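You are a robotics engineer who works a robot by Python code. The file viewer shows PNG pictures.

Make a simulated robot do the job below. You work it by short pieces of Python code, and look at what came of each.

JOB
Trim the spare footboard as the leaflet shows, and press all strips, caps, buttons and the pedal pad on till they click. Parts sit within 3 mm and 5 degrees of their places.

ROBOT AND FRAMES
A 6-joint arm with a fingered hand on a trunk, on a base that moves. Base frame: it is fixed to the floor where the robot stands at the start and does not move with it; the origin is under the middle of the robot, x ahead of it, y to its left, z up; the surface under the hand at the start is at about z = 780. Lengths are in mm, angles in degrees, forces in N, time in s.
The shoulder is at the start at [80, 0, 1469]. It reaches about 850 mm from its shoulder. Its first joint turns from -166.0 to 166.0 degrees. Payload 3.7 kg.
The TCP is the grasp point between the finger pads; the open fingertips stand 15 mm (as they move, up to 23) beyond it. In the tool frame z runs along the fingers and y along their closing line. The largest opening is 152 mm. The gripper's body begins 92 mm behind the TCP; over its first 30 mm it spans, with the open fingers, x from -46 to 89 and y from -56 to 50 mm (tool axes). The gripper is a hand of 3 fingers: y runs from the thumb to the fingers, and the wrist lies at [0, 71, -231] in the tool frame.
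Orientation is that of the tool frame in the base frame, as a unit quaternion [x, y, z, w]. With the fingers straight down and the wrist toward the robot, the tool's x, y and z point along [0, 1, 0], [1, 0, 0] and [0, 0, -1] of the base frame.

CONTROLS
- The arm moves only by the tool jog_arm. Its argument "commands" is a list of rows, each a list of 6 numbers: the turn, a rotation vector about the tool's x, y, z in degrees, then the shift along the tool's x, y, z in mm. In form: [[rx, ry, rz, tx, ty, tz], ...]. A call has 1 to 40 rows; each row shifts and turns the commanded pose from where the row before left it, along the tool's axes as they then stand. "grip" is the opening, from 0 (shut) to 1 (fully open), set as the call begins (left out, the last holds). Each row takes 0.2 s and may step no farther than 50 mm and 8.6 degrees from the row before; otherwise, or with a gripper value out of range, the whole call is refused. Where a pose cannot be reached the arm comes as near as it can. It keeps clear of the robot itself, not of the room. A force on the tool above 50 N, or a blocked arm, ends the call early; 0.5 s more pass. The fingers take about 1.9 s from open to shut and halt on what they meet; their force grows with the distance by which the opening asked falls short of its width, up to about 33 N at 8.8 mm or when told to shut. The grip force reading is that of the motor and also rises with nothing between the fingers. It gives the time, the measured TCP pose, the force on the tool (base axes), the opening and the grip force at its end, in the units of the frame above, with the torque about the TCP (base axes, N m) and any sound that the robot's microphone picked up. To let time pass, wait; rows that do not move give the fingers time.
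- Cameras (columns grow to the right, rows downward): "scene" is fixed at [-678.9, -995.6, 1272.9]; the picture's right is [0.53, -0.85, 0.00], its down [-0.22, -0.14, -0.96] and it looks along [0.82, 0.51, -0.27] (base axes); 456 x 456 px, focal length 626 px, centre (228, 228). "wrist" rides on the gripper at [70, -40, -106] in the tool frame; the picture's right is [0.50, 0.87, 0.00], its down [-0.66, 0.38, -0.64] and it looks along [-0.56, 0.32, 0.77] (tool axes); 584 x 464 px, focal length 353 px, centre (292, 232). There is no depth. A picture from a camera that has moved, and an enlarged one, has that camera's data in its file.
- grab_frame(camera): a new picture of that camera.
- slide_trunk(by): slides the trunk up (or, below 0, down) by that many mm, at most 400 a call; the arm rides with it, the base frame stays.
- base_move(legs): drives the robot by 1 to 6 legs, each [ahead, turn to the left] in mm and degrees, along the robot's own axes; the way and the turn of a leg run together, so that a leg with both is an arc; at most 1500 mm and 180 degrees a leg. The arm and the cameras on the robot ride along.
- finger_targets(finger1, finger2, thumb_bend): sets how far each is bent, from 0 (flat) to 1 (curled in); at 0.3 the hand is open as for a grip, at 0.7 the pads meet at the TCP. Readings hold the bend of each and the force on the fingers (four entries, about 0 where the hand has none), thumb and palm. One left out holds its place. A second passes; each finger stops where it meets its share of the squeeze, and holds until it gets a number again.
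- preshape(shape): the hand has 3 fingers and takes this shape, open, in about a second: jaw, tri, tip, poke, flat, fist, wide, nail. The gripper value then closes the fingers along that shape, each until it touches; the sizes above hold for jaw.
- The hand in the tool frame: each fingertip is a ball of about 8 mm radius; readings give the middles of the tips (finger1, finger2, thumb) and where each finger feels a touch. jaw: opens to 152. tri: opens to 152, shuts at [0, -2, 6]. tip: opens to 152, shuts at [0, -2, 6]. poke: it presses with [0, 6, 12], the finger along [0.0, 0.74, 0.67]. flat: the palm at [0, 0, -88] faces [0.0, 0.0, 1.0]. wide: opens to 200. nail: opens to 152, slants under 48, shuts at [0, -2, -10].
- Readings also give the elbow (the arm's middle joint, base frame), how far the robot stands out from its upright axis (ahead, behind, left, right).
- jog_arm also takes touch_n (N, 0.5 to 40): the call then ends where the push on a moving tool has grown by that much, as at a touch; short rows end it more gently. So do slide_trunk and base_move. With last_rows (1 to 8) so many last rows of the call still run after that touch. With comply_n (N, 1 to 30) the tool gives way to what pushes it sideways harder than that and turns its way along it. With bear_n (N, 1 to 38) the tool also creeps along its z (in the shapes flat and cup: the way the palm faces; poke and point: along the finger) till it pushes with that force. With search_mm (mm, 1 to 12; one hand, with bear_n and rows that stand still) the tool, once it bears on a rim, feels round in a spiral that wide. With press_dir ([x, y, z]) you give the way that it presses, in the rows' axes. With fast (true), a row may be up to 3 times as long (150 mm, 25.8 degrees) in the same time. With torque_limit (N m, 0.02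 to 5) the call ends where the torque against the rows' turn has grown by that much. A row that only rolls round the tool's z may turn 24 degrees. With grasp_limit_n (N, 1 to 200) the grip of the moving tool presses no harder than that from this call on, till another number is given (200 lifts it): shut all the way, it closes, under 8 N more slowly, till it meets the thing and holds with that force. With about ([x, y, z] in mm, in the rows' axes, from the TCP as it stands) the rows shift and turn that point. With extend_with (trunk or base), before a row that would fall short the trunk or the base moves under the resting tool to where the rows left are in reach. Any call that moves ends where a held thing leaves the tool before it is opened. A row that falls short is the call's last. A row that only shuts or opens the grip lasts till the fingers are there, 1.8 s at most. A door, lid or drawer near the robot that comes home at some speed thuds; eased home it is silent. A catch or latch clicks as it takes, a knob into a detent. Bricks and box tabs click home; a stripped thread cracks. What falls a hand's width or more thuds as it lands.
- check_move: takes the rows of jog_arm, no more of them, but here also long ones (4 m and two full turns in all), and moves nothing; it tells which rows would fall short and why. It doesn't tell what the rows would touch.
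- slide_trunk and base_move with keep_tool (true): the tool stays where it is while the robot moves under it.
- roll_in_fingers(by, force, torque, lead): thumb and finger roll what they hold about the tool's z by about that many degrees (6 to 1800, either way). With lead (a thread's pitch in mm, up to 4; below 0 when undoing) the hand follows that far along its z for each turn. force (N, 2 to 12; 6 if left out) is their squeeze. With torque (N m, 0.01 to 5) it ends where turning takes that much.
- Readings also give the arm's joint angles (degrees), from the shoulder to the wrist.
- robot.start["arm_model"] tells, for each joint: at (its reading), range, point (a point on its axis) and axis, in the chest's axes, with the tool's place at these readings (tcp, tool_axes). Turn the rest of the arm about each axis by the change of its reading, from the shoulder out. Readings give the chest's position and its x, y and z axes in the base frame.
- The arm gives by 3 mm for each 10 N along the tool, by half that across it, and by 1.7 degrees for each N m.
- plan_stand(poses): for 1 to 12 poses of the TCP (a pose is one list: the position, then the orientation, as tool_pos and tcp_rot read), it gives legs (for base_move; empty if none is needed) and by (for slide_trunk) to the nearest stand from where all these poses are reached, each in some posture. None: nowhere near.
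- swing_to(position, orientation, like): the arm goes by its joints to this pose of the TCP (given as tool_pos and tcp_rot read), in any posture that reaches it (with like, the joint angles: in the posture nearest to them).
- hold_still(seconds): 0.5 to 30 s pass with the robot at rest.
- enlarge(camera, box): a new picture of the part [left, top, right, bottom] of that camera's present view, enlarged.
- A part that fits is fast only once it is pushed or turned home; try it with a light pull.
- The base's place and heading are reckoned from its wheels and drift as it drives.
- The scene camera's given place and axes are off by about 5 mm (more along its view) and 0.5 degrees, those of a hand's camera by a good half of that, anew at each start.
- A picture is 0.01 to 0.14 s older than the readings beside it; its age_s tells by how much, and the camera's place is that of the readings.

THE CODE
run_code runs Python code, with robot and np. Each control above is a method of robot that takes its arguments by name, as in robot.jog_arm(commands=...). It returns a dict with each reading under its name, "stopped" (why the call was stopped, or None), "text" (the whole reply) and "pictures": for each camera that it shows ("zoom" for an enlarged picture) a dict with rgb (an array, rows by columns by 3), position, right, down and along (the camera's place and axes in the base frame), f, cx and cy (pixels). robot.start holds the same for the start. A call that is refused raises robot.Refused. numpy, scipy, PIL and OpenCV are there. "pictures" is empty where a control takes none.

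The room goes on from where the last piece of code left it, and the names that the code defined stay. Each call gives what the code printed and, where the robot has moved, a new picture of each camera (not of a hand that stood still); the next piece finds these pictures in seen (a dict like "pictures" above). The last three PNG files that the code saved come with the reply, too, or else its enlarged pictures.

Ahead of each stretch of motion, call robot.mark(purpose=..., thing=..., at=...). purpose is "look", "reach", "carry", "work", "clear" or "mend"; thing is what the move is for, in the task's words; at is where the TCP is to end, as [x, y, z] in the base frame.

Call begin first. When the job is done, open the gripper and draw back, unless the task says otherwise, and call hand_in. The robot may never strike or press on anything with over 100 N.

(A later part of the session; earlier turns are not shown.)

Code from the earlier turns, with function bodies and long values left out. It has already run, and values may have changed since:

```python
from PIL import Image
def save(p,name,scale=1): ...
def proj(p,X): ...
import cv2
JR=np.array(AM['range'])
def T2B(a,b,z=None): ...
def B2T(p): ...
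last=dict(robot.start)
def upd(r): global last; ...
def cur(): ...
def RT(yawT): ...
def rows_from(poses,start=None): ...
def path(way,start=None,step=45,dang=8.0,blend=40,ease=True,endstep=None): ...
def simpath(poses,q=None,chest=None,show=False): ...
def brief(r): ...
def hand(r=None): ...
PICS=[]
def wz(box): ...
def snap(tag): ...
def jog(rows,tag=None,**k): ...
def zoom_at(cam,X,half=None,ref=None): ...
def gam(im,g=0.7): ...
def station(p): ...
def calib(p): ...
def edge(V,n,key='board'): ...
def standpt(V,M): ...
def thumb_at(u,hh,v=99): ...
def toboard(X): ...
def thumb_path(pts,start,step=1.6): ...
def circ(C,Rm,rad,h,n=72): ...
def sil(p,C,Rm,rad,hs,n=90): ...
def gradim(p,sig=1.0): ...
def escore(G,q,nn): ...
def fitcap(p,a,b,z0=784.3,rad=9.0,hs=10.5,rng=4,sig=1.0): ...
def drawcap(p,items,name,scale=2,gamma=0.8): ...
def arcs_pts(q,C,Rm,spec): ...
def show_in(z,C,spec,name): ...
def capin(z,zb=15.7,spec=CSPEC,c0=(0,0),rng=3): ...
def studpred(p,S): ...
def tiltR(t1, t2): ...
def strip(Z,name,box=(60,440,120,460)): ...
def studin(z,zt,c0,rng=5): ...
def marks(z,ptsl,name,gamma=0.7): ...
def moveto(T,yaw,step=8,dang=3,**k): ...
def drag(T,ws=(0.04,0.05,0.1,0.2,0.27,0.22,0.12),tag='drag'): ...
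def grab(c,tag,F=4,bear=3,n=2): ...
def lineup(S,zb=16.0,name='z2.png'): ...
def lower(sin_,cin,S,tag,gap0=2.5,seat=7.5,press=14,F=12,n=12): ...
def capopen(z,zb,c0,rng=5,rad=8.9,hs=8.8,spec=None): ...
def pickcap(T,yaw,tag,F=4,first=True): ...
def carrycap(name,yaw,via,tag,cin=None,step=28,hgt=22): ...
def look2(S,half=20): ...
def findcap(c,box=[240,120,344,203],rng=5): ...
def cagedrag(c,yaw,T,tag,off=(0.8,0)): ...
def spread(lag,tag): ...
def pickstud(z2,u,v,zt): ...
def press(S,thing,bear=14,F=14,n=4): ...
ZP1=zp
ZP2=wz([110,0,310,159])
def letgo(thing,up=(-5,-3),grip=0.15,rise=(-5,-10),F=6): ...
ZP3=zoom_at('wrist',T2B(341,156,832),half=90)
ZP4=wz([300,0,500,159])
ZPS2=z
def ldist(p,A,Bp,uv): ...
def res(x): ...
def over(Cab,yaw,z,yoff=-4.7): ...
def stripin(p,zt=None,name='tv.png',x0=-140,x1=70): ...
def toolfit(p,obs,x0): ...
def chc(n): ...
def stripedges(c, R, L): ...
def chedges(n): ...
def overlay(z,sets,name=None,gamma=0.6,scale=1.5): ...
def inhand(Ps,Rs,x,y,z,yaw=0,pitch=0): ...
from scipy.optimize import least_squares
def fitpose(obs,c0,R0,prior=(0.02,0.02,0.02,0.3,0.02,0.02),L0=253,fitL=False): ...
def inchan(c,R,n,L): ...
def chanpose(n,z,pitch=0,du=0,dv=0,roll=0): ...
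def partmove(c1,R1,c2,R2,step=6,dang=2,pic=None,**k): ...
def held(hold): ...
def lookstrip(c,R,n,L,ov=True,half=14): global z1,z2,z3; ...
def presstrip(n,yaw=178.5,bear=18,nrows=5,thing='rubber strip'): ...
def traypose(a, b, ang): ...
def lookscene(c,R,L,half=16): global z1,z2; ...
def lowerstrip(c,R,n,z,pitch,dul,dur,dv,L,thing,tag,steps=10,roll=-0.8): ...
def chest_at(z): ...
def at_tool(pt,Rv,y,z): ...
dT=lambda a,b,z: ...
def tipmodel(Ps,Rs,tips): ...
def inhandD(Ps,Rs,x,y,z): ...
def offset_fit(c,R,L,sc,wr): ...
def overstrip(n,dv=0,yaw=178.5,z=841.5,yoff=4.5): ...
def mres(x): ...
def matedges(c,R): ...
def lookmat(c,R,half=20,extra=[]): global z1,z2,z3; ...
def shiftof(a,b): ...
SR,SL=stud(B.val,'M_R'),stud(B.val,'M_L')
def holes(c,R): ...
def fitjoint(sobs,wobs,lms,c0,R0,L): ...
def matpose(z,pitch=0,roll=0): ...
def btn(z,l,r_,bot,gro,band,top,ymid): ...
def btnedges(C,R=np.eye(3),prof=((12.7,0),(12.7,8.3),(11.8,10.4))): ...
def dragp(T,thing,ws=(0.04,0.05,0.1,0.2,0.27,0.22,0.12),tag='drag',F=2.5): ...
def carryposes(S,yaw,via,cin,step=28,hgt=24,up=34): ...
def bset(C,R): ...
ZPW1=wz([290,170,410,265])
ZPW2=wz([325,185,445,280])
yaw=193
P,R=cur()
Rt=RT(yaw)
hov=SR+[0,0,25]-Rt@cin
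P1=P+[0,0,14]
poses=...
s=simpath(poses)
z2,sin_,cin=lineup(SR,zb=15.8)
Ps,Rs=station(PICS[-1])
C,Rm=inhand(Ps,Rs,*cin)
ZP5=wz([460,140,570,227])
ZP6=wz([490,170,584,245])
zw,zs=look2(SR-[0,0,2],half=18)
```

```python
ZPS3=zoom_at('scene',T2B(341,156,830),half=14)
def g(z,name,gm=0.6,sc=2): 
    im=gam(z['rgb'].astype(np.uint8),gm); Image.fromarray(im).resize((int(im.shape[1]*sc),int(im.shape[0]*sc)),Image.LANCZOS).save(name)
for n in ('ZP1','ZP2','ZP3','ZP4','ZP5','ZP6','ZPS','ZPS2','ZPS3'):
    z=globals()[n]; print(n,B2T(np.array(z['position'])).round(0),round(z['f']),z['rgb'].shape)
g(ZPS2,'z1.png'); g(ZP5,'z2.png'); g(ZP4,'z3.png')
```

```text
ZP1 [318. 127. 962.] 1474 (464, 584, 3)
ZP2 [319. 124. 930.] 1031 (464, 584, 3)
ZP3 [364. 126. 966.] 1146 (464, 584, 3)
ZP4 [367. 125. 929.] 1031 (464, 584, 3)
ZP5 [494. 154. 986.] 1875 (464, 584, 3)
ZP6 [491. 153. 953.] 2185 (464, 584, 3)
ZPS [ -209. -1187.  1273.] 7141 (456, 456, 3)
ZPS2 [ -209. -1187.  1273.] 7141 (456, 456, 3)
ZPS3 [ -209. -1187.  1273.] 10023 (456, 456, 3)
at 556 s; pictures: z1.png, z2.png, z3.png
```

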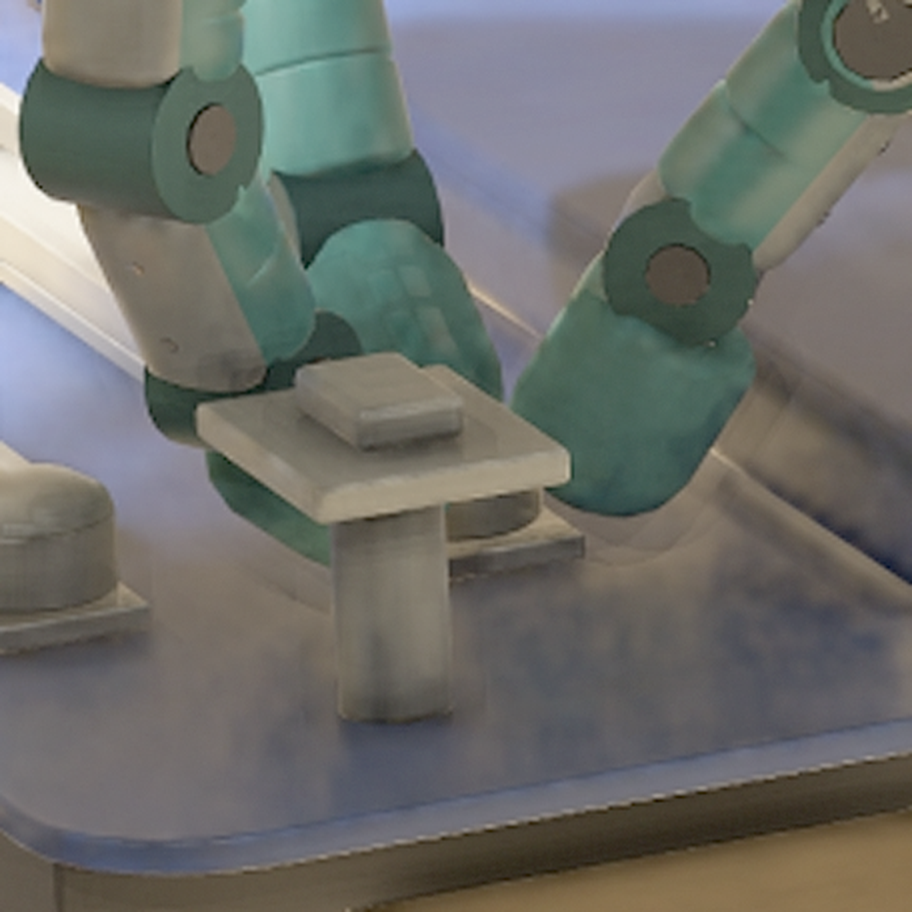

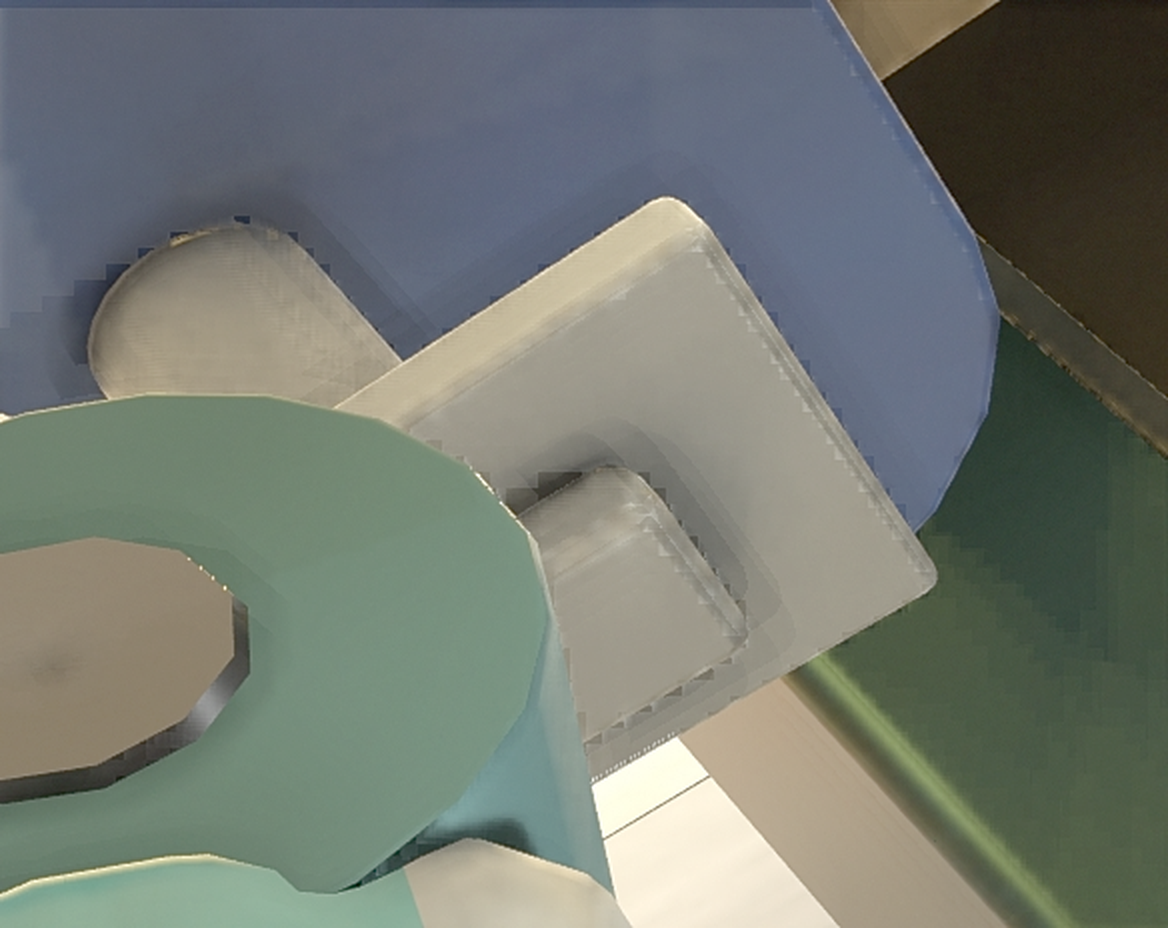

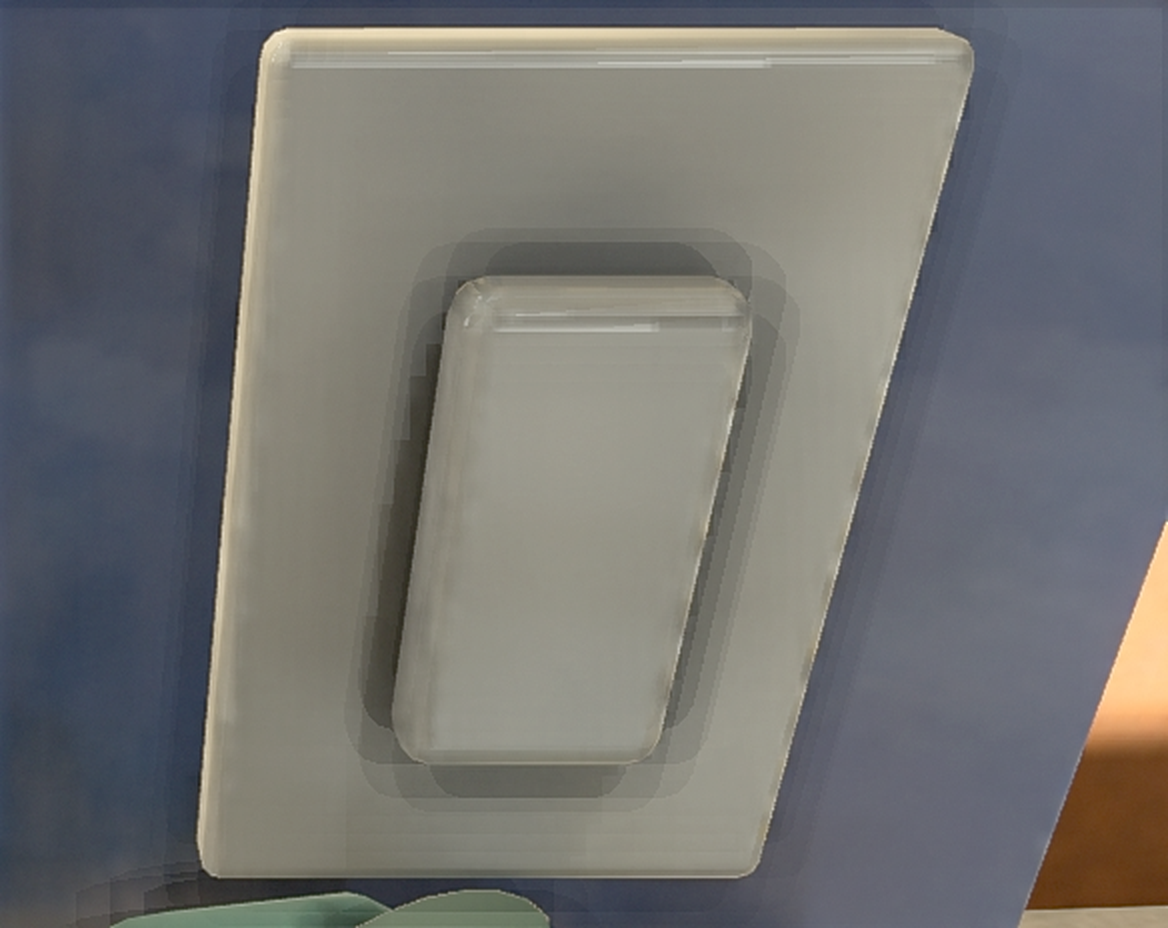

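```python
def boxR(ang): 
    x=T2B(np.cos(np.radians(ang)),np.sin(np.radians(ang)),0)-T2B(0,0,0); return np.stack([x,np.cross([0,0,1],x),[0,0,1]],1)
def boxedges(C,R,L,W,z0,z1):
    c=np.array([[L/2,W/2],[-L/2,W/2],[-L/2,-W/2],[L/2,-W/2],[L/2,W/2]])
    E=[C+np.c_[c,np.full(5,z)]@R.T for z in (z0,z1)]
    E+=[C+np.array([[*c[i],z0],[*c[i],z1]])@R.T for i in range(4)]
    return E
def boxsil(q,C,R,L,W,z0,z1,rr,n=160):
    pts=[]
    for sx in (-1,1):
        for sy in (-1,1):
            for z in (z0+rr,z1-rr):
                X=C+R@[sx*(L/2-rr),sy*(W/2-rr),z]; d=X-q['position']; d/=np.linalg.norm(d); u=np.cross(d,[0,0,1.]); u/=np.linalg.norm(u); v=np.cross(d,u)
                t=np.linspace(0,2*np.pi,16,endpoint=False); pts.append(proj(q,X+rr*(np.cos(t)[:,None]*u+np.sin(t)[:,None]*v)))
    h=cv2.convexHull(np.vstack(pts).astype(np.float32)).reshape(-1,2).astype(float)
    h=np.vstack([h,h[:1]]); s=np.r_[0,np.cumsum(np.linalg.norm(np.diff(h,axis=0),axis=1))]
    t=np.linspace(0,s[-1],n,endpoint=False); p=np.stack([np.interp(t,s,h[:,0]),np.interp(t,s,h[:,1])],1)
    d=np.roll(p,-1,0)-np.roll(p,1,0); nn=np.stack([d[:,1],-d[:,0]],1); nn/=np.linalg.norm(nn,axis=1)[:,None]
    return p,nn
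from scipy.optimize import minimize
PZ=[ZP1,ZP2,ZP3,ZP4,ZP5,ZP6,ZPS2,ZPS3]; PQ=[calib(z) for z in PZ]
def postsil(q,x,off=np.zeros(3)):
    C=T2B(x[0],x[1],x[2])+off; R=boxR(88.5+x[3])
    return boxsil(q,C,R,x[4],x[5],-x[6],0,0.6), boxsil(q,C,R,x[7],x[8],-0.5,x[9],1.2,n=100)
x=np.array([341,155.5,832,0,36,28,4,21,12.5,4.5])
def showpost(i,name,off=np.zeros(3)):
    a,b=postsil(PQ[i],x,off); marks(PZ[i],[a[0],b[0]],name,gamma=0.6)
showpost(3,'z1.png'); showpost(1,'z2.png'); showpost(7,'z3.png')
```

```text
at 556 s; pictures: z1.png, z2.png, z3.png
```

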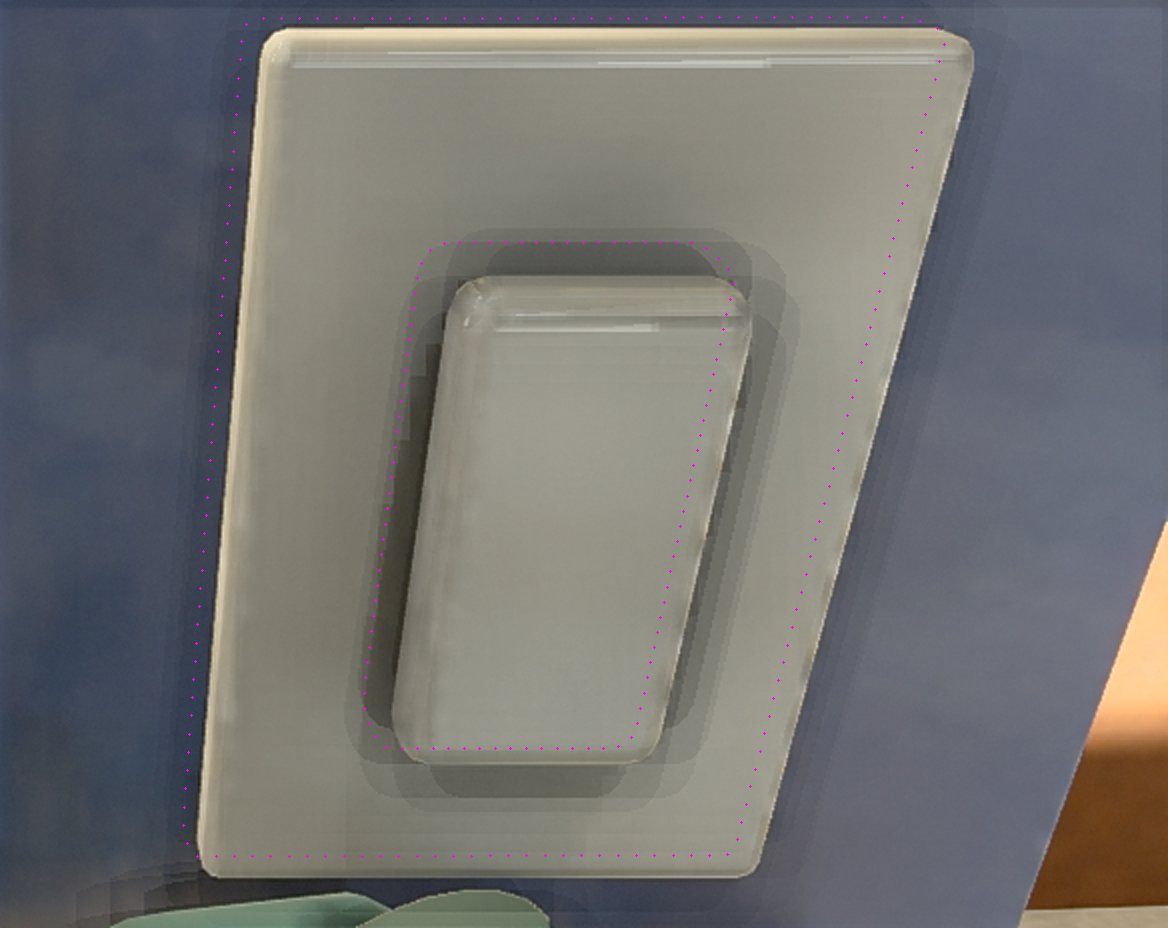

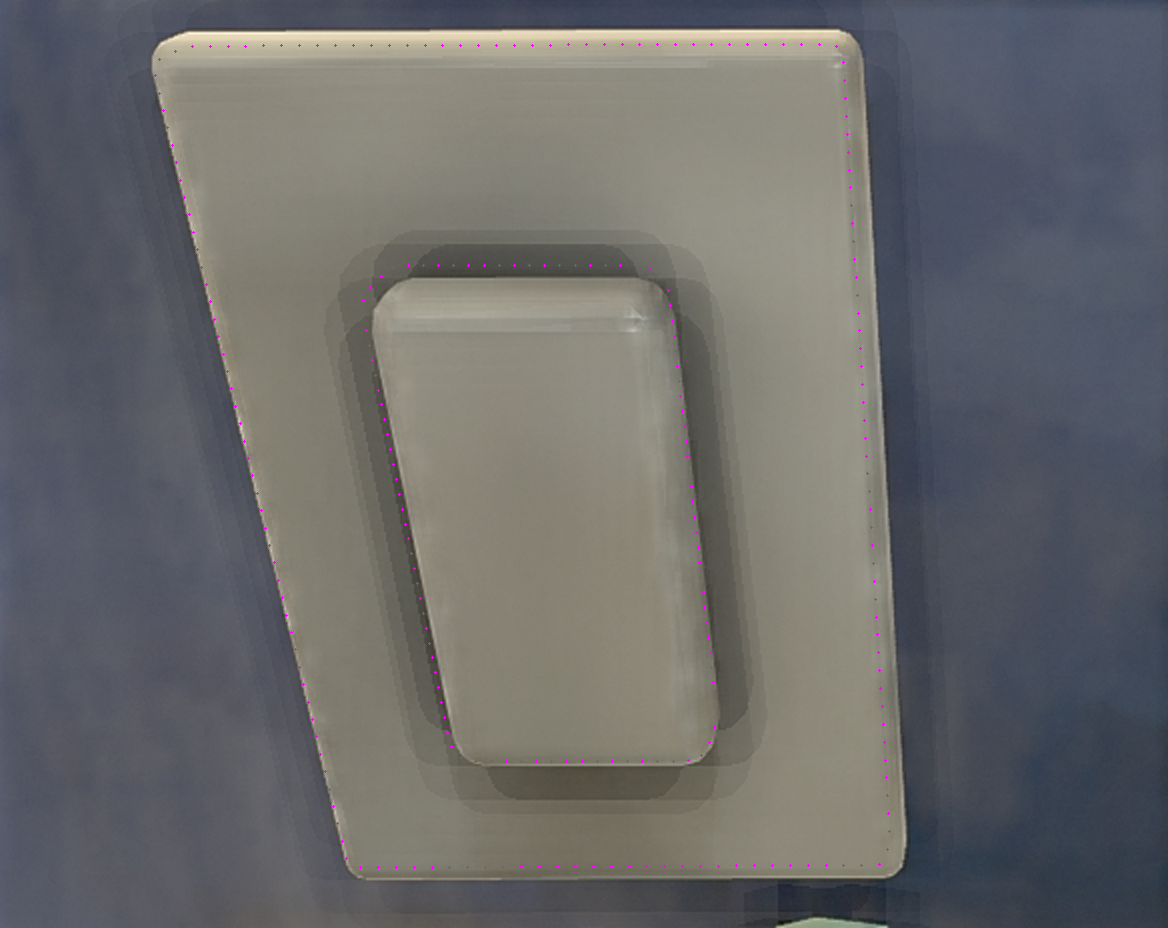

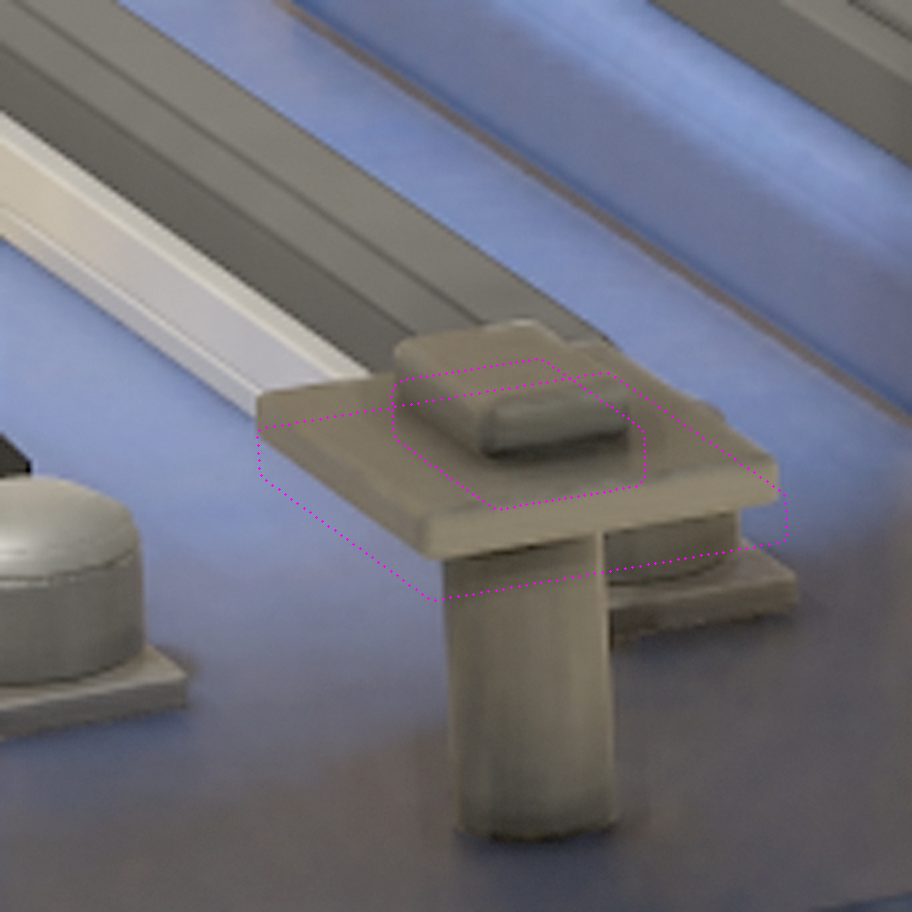

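```python
OB={3:([(400,29),(800,29),(258,100),(230,450),(201,800),(300,877),(700,877),(960,105),(860,485),(765,840)],[(520,276),(680,276),(447,330),(395,690),(470,764),(600,764),(745,360),(665,710)]),
1:([(300,31),(750,30),(160,110),(250,470),(340,835),(450,878),(800,878),(864,100),(883,450),(903,820)],[(450,279),(600,279),(378,360),(448,720),(520,765),(650,765),(678,340),(717,700)]),
4:([(400,362),(620,222),(750,290),(900,515),(900,602),(650,752)],[(560,492),(680,520),(730,600),(700,672),(620,722)]),
7:([(257,415),(340,492),(480,551),(700,513),(778,480),(720,425),(320,382)],[(395,370),(450,331),(570,345),(628,420),(560,449),(440,430)])}
def sdist(p,pts):
    c=p.astype(np.float32).reshape(-1,1,2); return np.array([cv2.pointPolygonTest(c,(float(u),float(v)),True) for u,v in pts])
keys=list(OB)
def res(y):
    x=y[:10]; o=[]
    for j,i in enumerate(keys):
        off=y[10+3*j:13+3*j]; q=PQ[i]; C=T2B(*x[:3])+off; R=boxR(88.5+x[3]); sc=np.linalg.norm(C-q['position'])/q['f']
        a=boxsil(q,C,R,x[4],x[5],-x[6],0,0.6,n=400)[0]; b=boxsil(q,C,R,x[7],x[8],0,x[9],1.2,n=300)[0]
        o+=list(sdist(a,np.array(OB[i][0])/2)*sc/0.08)+list(sdist(b,np.array(OB[i][1])/2)*sc/0.08)+list(off/(0.3 if i==7 else 0.55))
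    return np.array(o)
s=least_squares(res,np.r_[341,155.5,834.5,0,36,28,3.5,20,12,4.5,np.zeros(12)],diff_step=None,x_scale=1.0,jac=lambda y:np.stack([(res(y+0.03*e)-res(y-0.03*e))/0.06 for e in np.eye(len(y))],1))
x=s.x[:10]; print(x.round(2)); print(s.x[10:].reshape(-1,3).round(2), np.sqrt(np.mean(s.fun**2)))
POST=x.copy()
showpost(3,'z1.png',s.x[10:13]); showpost(7,'z3.png',s.x[19:22])
```

```text
[340.53 154.75 835.43  -0.02  35.46  27.49   3.77  19.48  11.57   5.1 ]
[[ 0.47  0.22  0.16]
 [-1.11 -0.15  1.19]
 [ 1.11 -0.4  -0.43]
 [-0.14  0.1  -0.27]] 1.25707446832602
at 556 s; pictures: z1.png, z3.png
```

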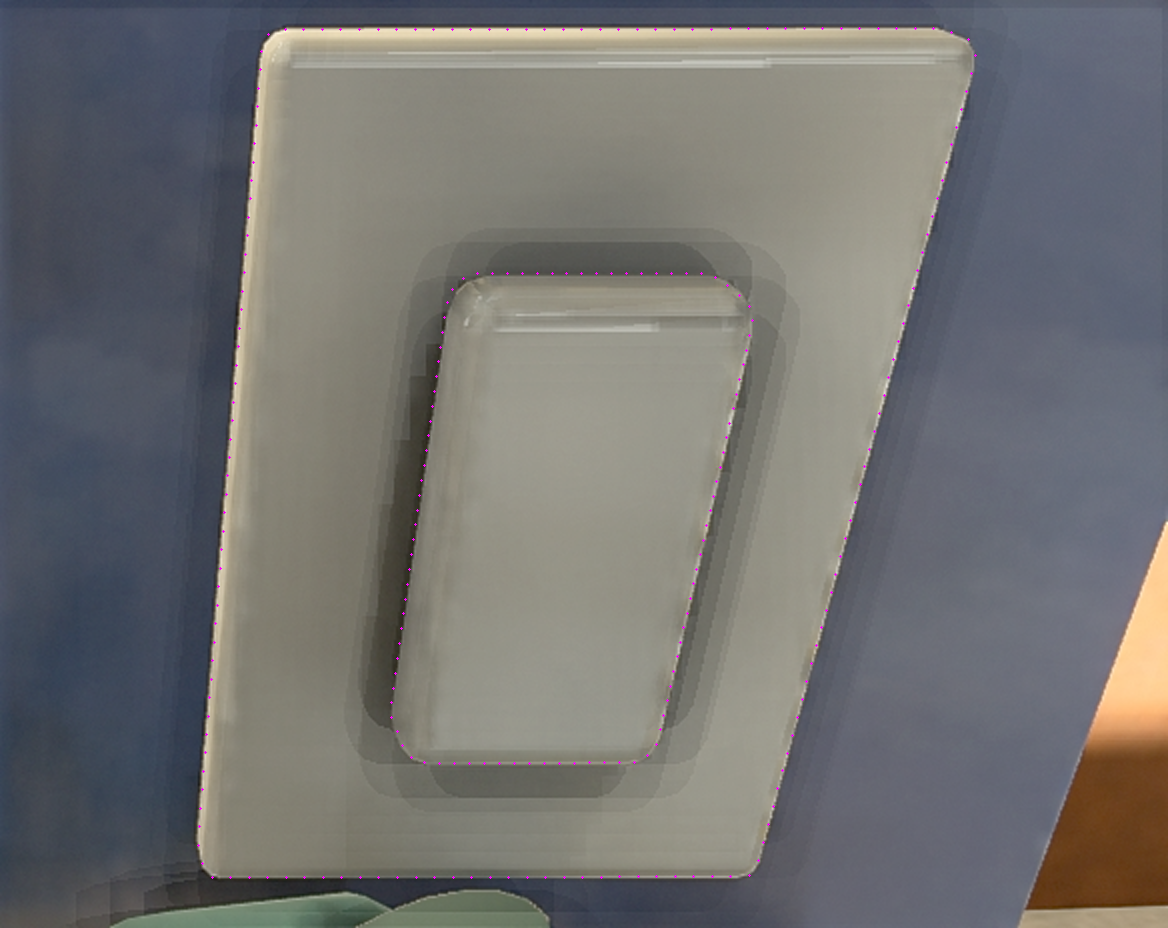

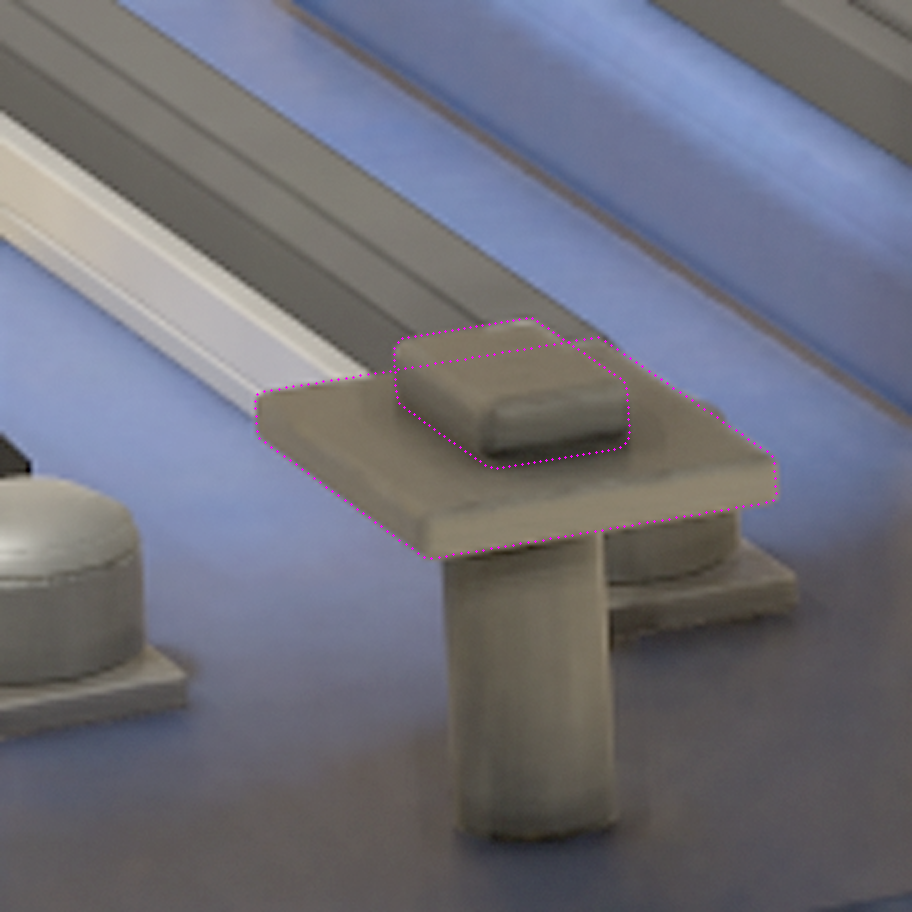

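```python
ZPAD2=zoom_at('scene',T2B(370,-401,790),half=18)
DZ=[ZPAD2,ZPW1,ZPW2]; DQ=[calib(z) for z in DZ]; DG=[gradim(z,1.5) for z in DZ]
def padsil(q,C,R,dim,n=160): return boxsil(q,C,R,dim[0],dim[1],0,dim[2],0.7,n=n)
pd=np.array([370.3,-401.7,15.4,34.5,26.2,11.6])
for i,nm in enumerate(('z1.png','z2.png','z3.png')):
    marks(DZ[i],[padsil(DQ[i],T2B(pd[0],pd[1],783.8),boxR(pd[2]),pd[3:])[0]],nm,gamma=0.8)
```

```text
at 556 s; pictures: z1.png, z2.png, z3.png
```

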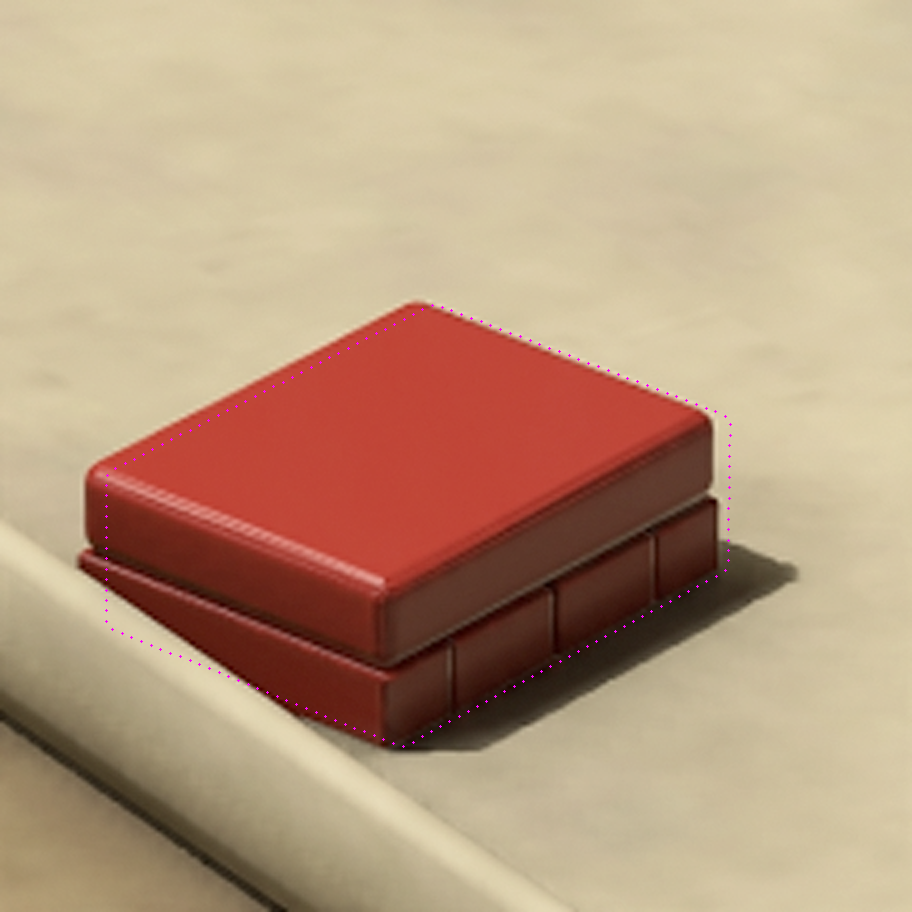

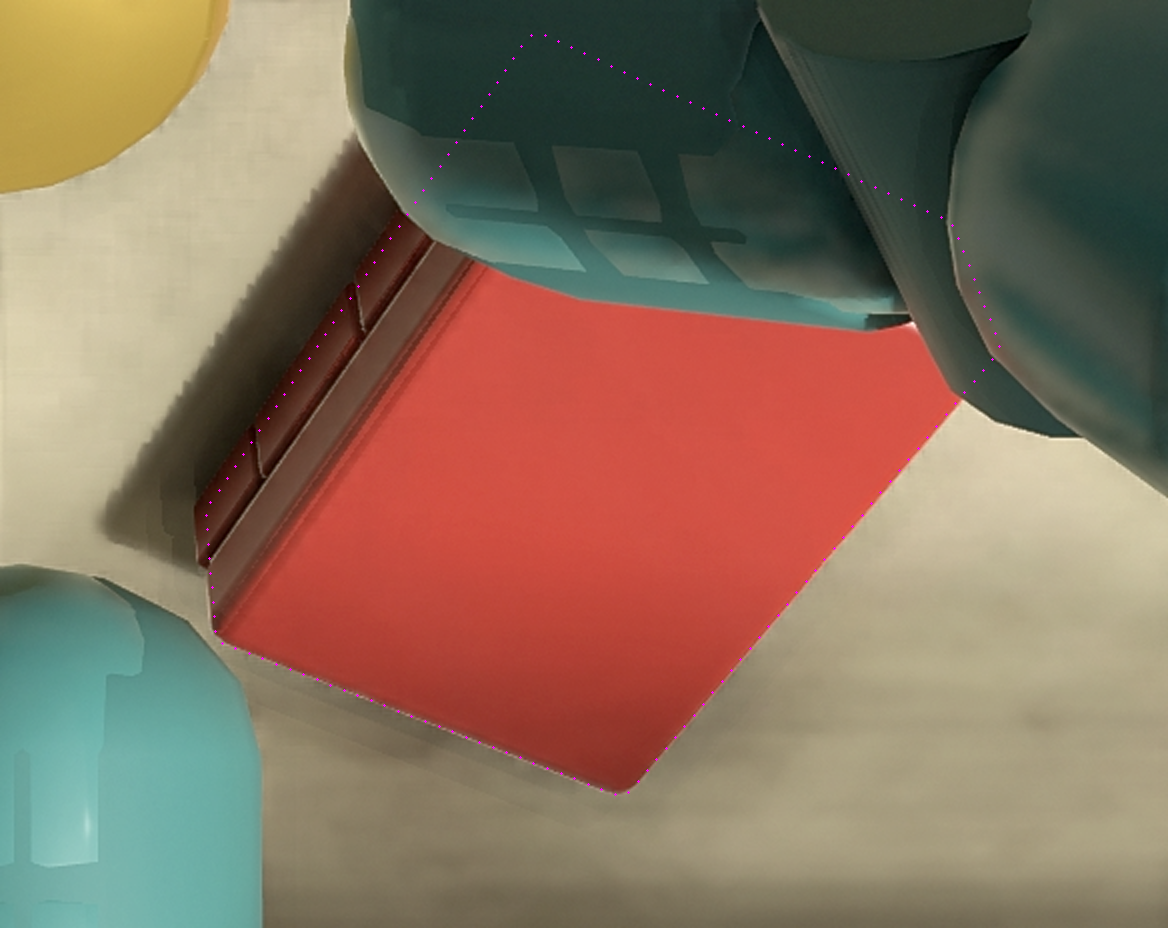

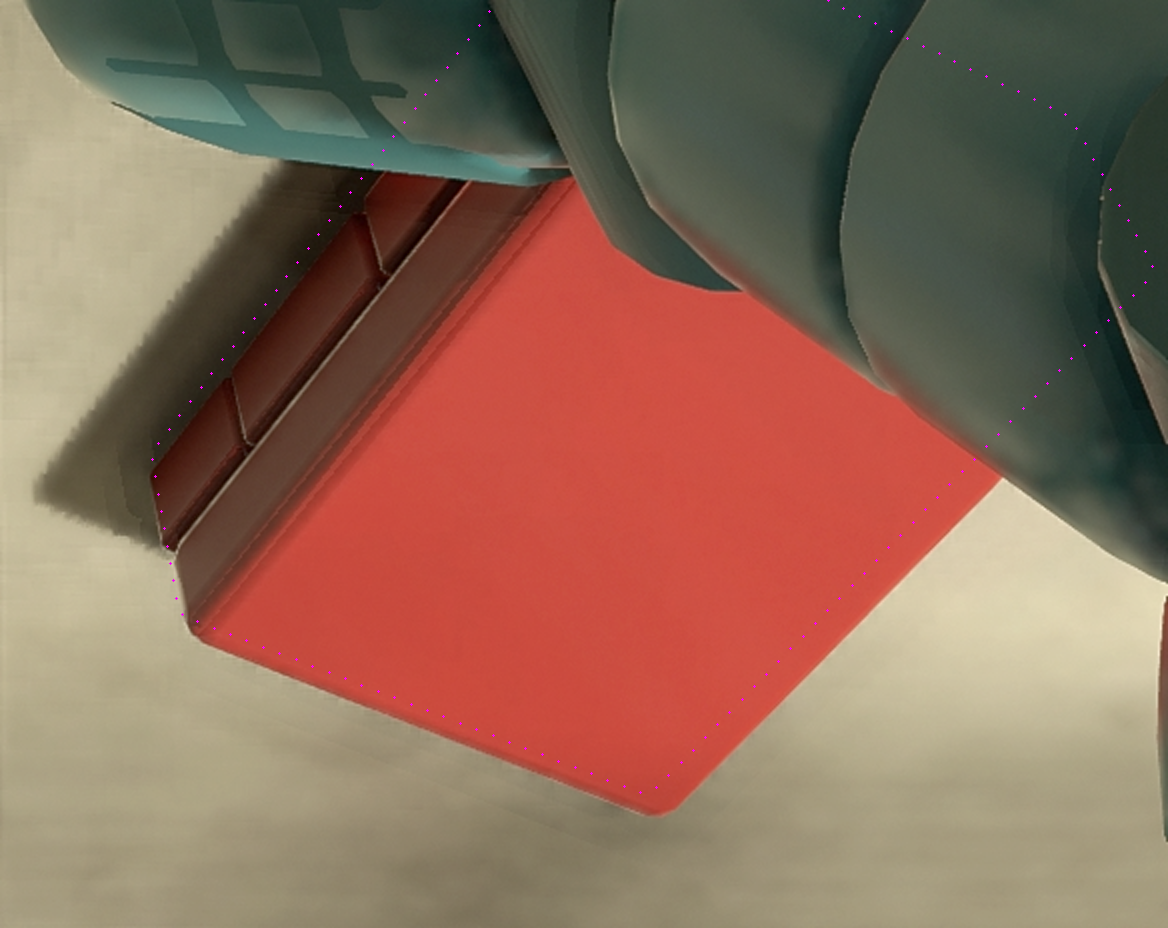

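```python
for cz in (1245,1270,1285,1300,1320):
    ch=chest_at(cz); o=[]
    for (a,b,z,y,q0) in ((371,-401,800,75.5,[40,25,0,90,-25,-80,-130]),(340.5,155.7,851,148.5,[-50,10,0,120,-35,-105,-140]),(340.5,155.7,885,148.5,[-50,10,0,120,-35,-105,-140]),(340.5,155.7,900,148.5,[-50,10,0,120,-35,-105,-140])):
        s=simpath([(T2B(a,b,z),RT(y))],q=q0,chest=ch); o.append((float(s['err']),s['j6'],s['j7'],s['elbow_z']))
    print(cz,o)
print(last['text'])
```

```text
1245 [(0.0, -90, 132, 951), (16.9, -115, 129, 905), (34.7, -115, 133, 906), (42.5, -115, 135, 906)]
1270 [(0.0, -86, 129, 973), (3.7, -115, 125, 930), (21.6, -115, 130, 930), (29.5, -115, 132, 931)]
1285 [(0.0, -83, 127, 986), (0.0, -114, 123, 944), (13.7, -115, 128, 945), (21.6, -115, 130, 945)]
1300 [(0.0, -81, 126, 1000), (0.0, -111, 120, 959), (5.8, -115, 126, 960), (13.7, -115, 128, 960)]
1320 [(0.0, -77, 124, 1019), (0.0, -108, 117, 978), (0.0, -113, 123, 979), (3.2, -115, 125, 980)]
time: 555.8
tool_pos: [484.8, 13.8, 849.0]
tcp_rot: [-0.633, 0.774, 0.0, 0.003]
wrist_force: [0.0, 0.3, 3.4]
mean force: [0.08, 0.21, 0.23]
torque: [0.01, -0.02, 0.0]
gripper_width: 21.2
grip_force: 4.5
shape: jaw
bend: [0.67, 0.67, 0.65]
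finger forces: [2.0, 2.2, 0.0, 0.0, 2.4, 0.0]
fingertips: [[13.6, 8.0, 4.7], [-14.2, 8.1, 5.2], [0.1, -15.3, 4.7]]
touch: [[9.0, 5.2, 10.1], [-9.7, 6.3, 10.6], [0.0, -11.2, 9.8]]
joint angles: [-46.2, 14.4, 0.0, 119.9, -15.6, -96.4, -162.2]
elbow: [208.5, -25.7, 925.5]
joints allow a turn about the tool's z of: [50.0, -10.0]
trunk travel left (down, up): [-605.0, 235.0]
robot x, y, heading: [24.9, -7.0, -33.0]
stands out: [463.0, 268.0, 318.0, 304.0]
chest position: [25.2, -8.2, 1246.0]
chest axes: [[0.8405, -0.5418, 0.0003], [0.5418, 0.8405, 0.0001], [-0.0002, 0.0001, 1.0]]
at 556 s; pictures: none, as the robot has not moved
```

```python
robot.mark(purpose='clear',thing='gold button',at=(cur()[0]+[0,0,75]).tolist())
r=jog([[0,0,0,0,0,0]],grip=0.2,grasp_limit_n=12); hand()
r=upd(robot.slide_trunk(by=75)); brief(r); hand()
snap('upSR'); ZP7=wz([400,90,540,201])
zs=zoom_at('scene',SR-[0,0,2],half=10)
overlay(zs,[(btnedges(SR-[0,0,7.4],prof=((12,0),(12,8.2))),(0,255,0))],'z1.png',scale=2)
yaw=75.5; pc=np.array([370.0,-401.0]); ex=np.array([np.cos(np.radians(15.5)),np.sin(np.radians(15.5))])
tp=pc+0.9*ex
way=[(T2B(440,0,895),RT(150)),(T2B(405,-260,862),RT(96)),(T2B(tp[0]+1,tp[1]+4,846),RT(yaw+1)),(T2B(tp[0],tp[1],830),RT(yaw))]
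poses=path(way,step=48,dang=8,blend=40)
s=simpath(poses); print(len(poses),s); assert s['err']<1
robot.mark(purpose='reach',thing='pedal pad',at=T2B(tp[0],tp[1],810).tolist())
r=jog(rows_from(poses),tag='padhover',grip=0.118,grasp_limit_n=14); hand()
print(B2T(station(PICS[-1])[0]).round(1))
zw=wz([212,100,372,227]); q=calib(zw)
overlay(zw,[(boxedges(T2B(*pc,783.8),boxR(15.5),34.8,26.5,0,11.6),(0,255,255))],'z2.png',scale=2,gamma=0.8);
```

```text
t 557.1 T [436.9 212.2 849.2] yawT 192.94 tilt [-0.    0.26] F [0.4, 0.2, 0.3] w 30.3 gf 0.2 stop None
    mean force: [0.24, 0.14, 1.07] | joints allow a turn about the tool's z of: [50.0, -10.0]
   tips [[19.3, 11.4, 5.7], [-19.4, 10.0, 5.1], [0.4, -22.3, 4.8]] ff [0.1, 0.0, 0.1, 0.0, 0.1, 0.1] bend [0.63, 0.63, 0.62] q [-46.2, 14.3, 0.0, 119.8, -15.6, -96.4, -162.1] chest z 1245.9 tq [-0.05, -0.02, -0.01]
t 558.6 T [436.2 211.1 923.8] yawT 192.94 tilt [-0.    0.26] F [0.1, 0.0, -0.2] w 29.3 gf 0.0 stop None
   tips [[19.2, 11.9, 5.7], [-20.4, 10.5, 5.5], [-0.6, -23.3, 6.4]] ff [0.0, 0.0, 0.0, 0.0, 0.1, 0.1] bend [0.62, 0.62, 0.62] q [-46.2, 14.4, 0.0, 119.8, -15.5, -96.5, -162.2] chest z 1319.7 tq [0.05, 0.02, 0.0]
17 {'err': np.float64(0.0), 'elbow_z': 980, 'j6': -98, 'j7': 161, 'q': array([  40.52,   23.48,    0.  ,   82.97,  -32.25,  -82.35, -127.09])}
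t 562.5 T [ 370.5 -401.7  830.8] yawT 75.29 tilt [-0.13  0.22] F [1.0, -0.3, 0.1] w 17.8 gf 0.0 stop None
    joints allow a turn about the tool's z of: [70.0, -40.0]
   tips [[15.5, 7.2, 6.8], [-14.9, 8.9, 5.6], [-0.1, -17.3, 4.5]] ff [0.0, 0.1, 0.1, 0.1, 0.0, 0.1] bend [0.66, 0.65, 0.65] q [40.5, 23.7, 0.0, 82.7, -32.4, -82.7, -127.1] chest z 1319.7 tq [-0.03, 0.01, 0.04]
[ 369.2 -401.1  831.3]
at 562 s; pictures: scene, wrist, z1.png, z2.png
```

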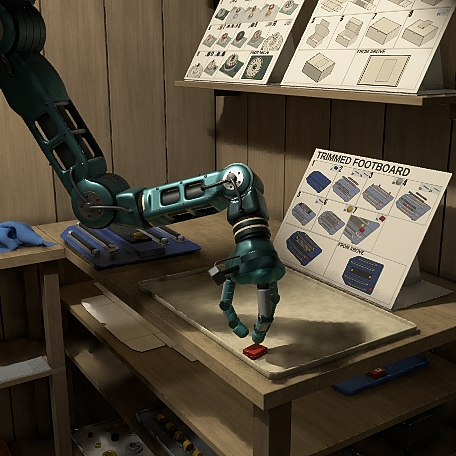

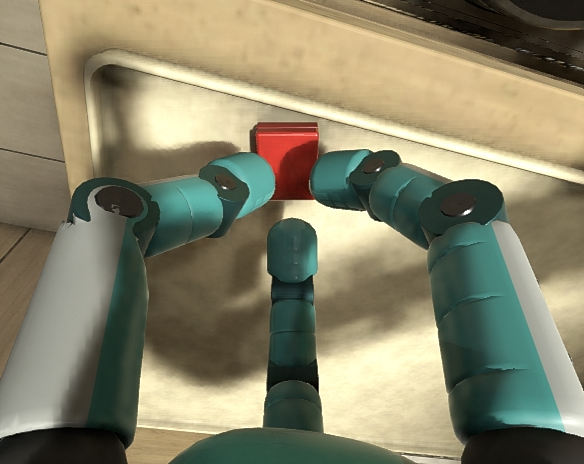

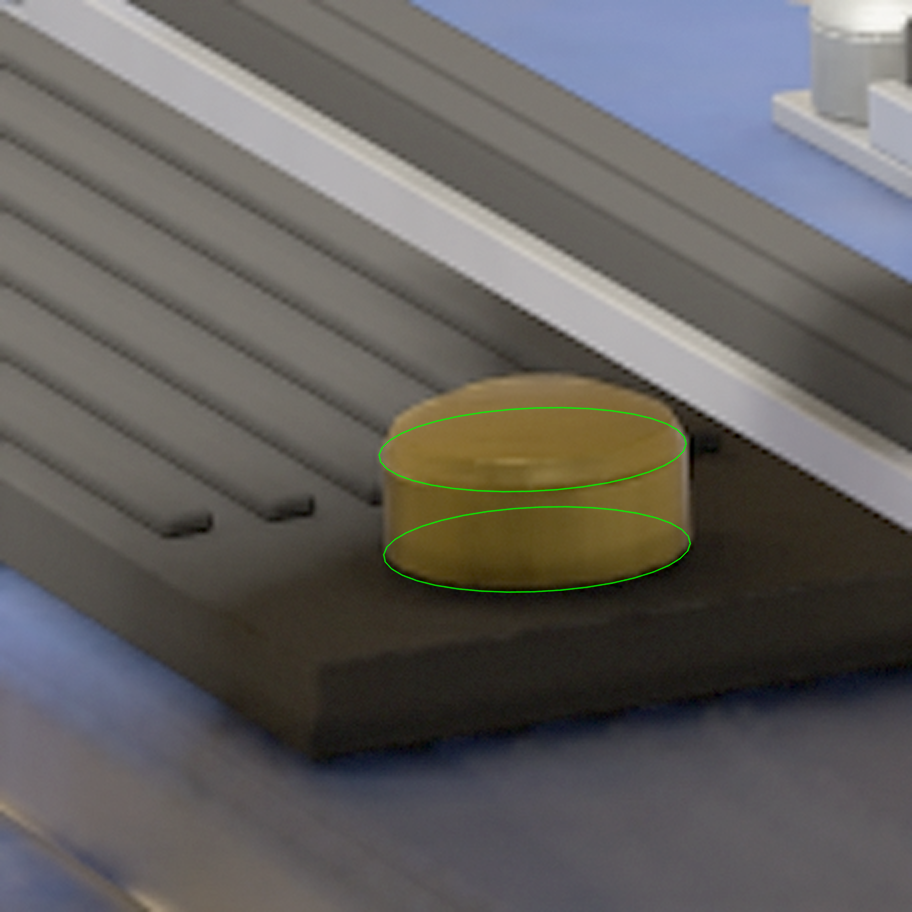

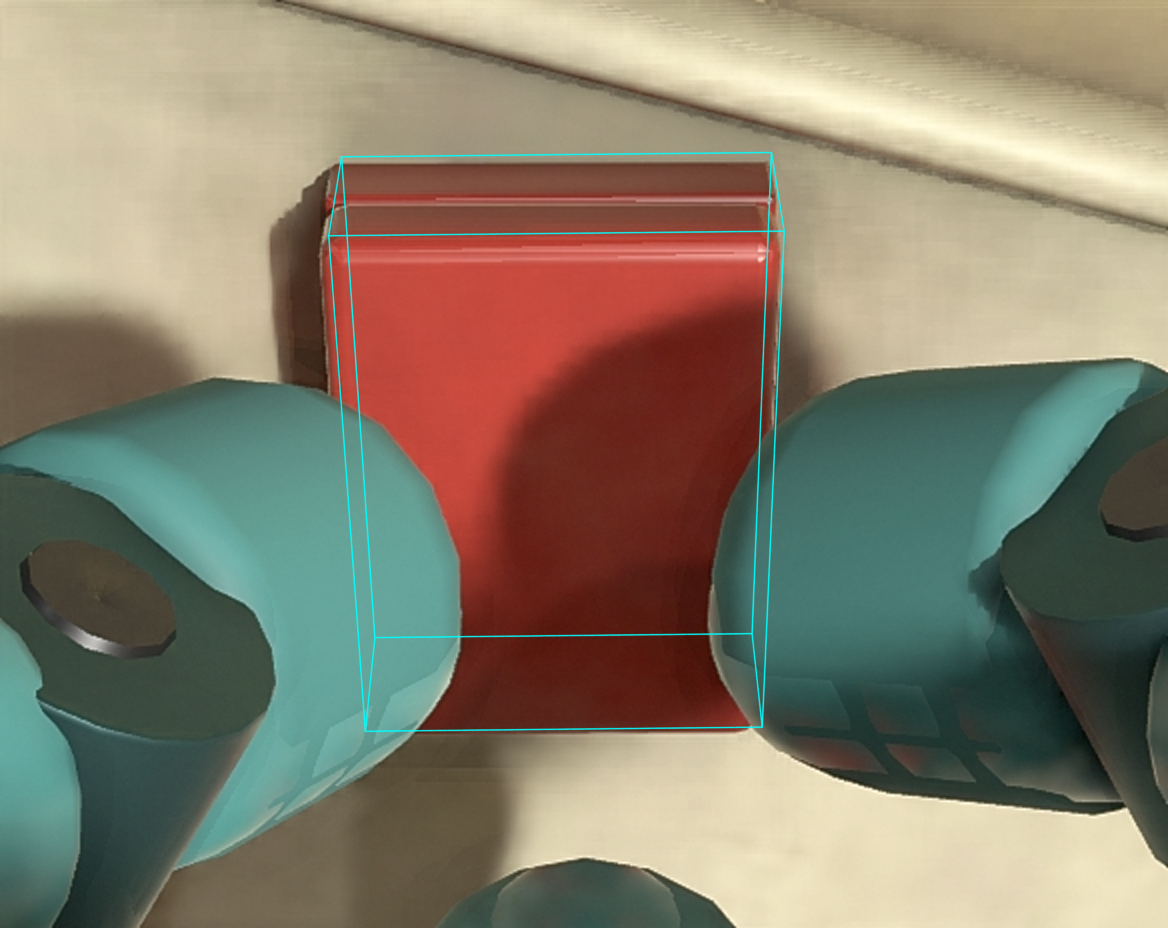

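```python
def padsil2(q,C,R,n=200):
    """outline of the lower walls and of the top slab together"""
    a=boxsil(q,C,R,35.3,27.3,0,5.3,0.4,n=120)[0]; b=boxsil(q,C,R,34.6,26.6,5.4,11.6,0.9,n=120)[0]
    h=cv2.convexHull(np.vstack([a,b]).astype(np.float32)).reshape(-1,2).astype(float)
    h=np.vstack([h,h[:1]]); s=np.r_[0,np.cumsum(np.linalg.norm(np.diff(h,axis=0),axis=1))]
    t=np.linspace(0,s[-1],n,endpoint=False); p=np.stack([np.interp(t,s,h[:,0]),np.interp(t,s,h[:,1])],1)
    d=np.roll(p,-1,0)-np.roll(p,1,0); nn=np.stack([d[:,1],-d[:,0]],1); nn/=np.linalg.norm(nn,axis=1)[:,None]
    return p,nn
def fitpad(z,x0,zf=783.8,name='z2.png'):
    q=calib(z); x=np.array(x0,float)
    for sig in (4,1.5):
        G=gradim(z,sig)
        f=lambda x:-escore(G,*padsil2(q,T2B(x[0],x[1],zf),boxR(x[2])))
        x=minimize(f,x,method='Nelder-Mead',options=dict(initial_simplex=np.vstack([x,x+np.eye(3)*sig*0.2]),xatol=0.02,fatol=1e-6)).x
    marks(z,[padsil2(q,T2B(x[0],x[1],zf),boxR(x[2]))[0]],name); return x
px=fitpad(zw,[370.6,-401.3,15.2],name='z3.png'); print(px.round(2))
Ps,Rs=station(PICS[-1]); tp=px[:2]+0.6*ex; T=T2B(tp[0],tp[1],814.5)
d=Rs.T@(T-Ps)
rows=[[0,0,0,d[0]*.5,d[1]*.5,d[2]*.35],[0,0,0,d[0]*.4,d[1]*.4,d[2]*.4],[0,0,0,d[0]*.1,d[1]*.1,d[2]*.25]]+[[0,0,0,0,0,1.3]]*8
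r=jog(rows,touch_n=2.0,tag='padcage'); hand()
print(B2T(station(PICS[-1])[0]).round(1))
z2=wz([212,110,372,237]); save(z2,'z2.png',2)
z=zoom_at('scene',T2B(370,-401,797),half=26); Image.fromarray(gam(z['rgb'].astype(np.uint8),0.6)).resize((912,912),Image.LANCZOS).save('z1.png')
```

```text
[ 370.79 -401.39   14.75]
t 564.6 T [ 371.2 -402.5  810.9] yawT 75.29 tilt [-0.12  0.1 ] F [0.5, 0.1, -0.3] w 17.9 gf 0.1 stop stopped in row 7: the force on the tool changed by as much as was asked; the commanded pose now lies on the row's line, as far along as the tool got
    joints allow a turn about the tool's z of: [110.0, -40.0] | stopped in row 7: the force on the tool changed by as much as was asked; the commanded pose now lies on the row's line, as far along as the tool got
   tips [[15.5, 7.2, 6.8], [-14.9, 8.9, 5.6], [-0.1, -17.3, 4.5]] ff [0.4, 0.0, 0.0, 0.0, 0.0, 0.0] bend [0.65, 0.65, 0.65] q [40.3, 23.7, 0.0, 78.6, -32.9, -79.3, -124.6] chest z 1319.7 tq [0.0, -0.03, -0.01]
[ 371.2 -401.3  811.5]
at 565 s; pictures: scene, wrist, z3.png, z2.png, z1.png
```

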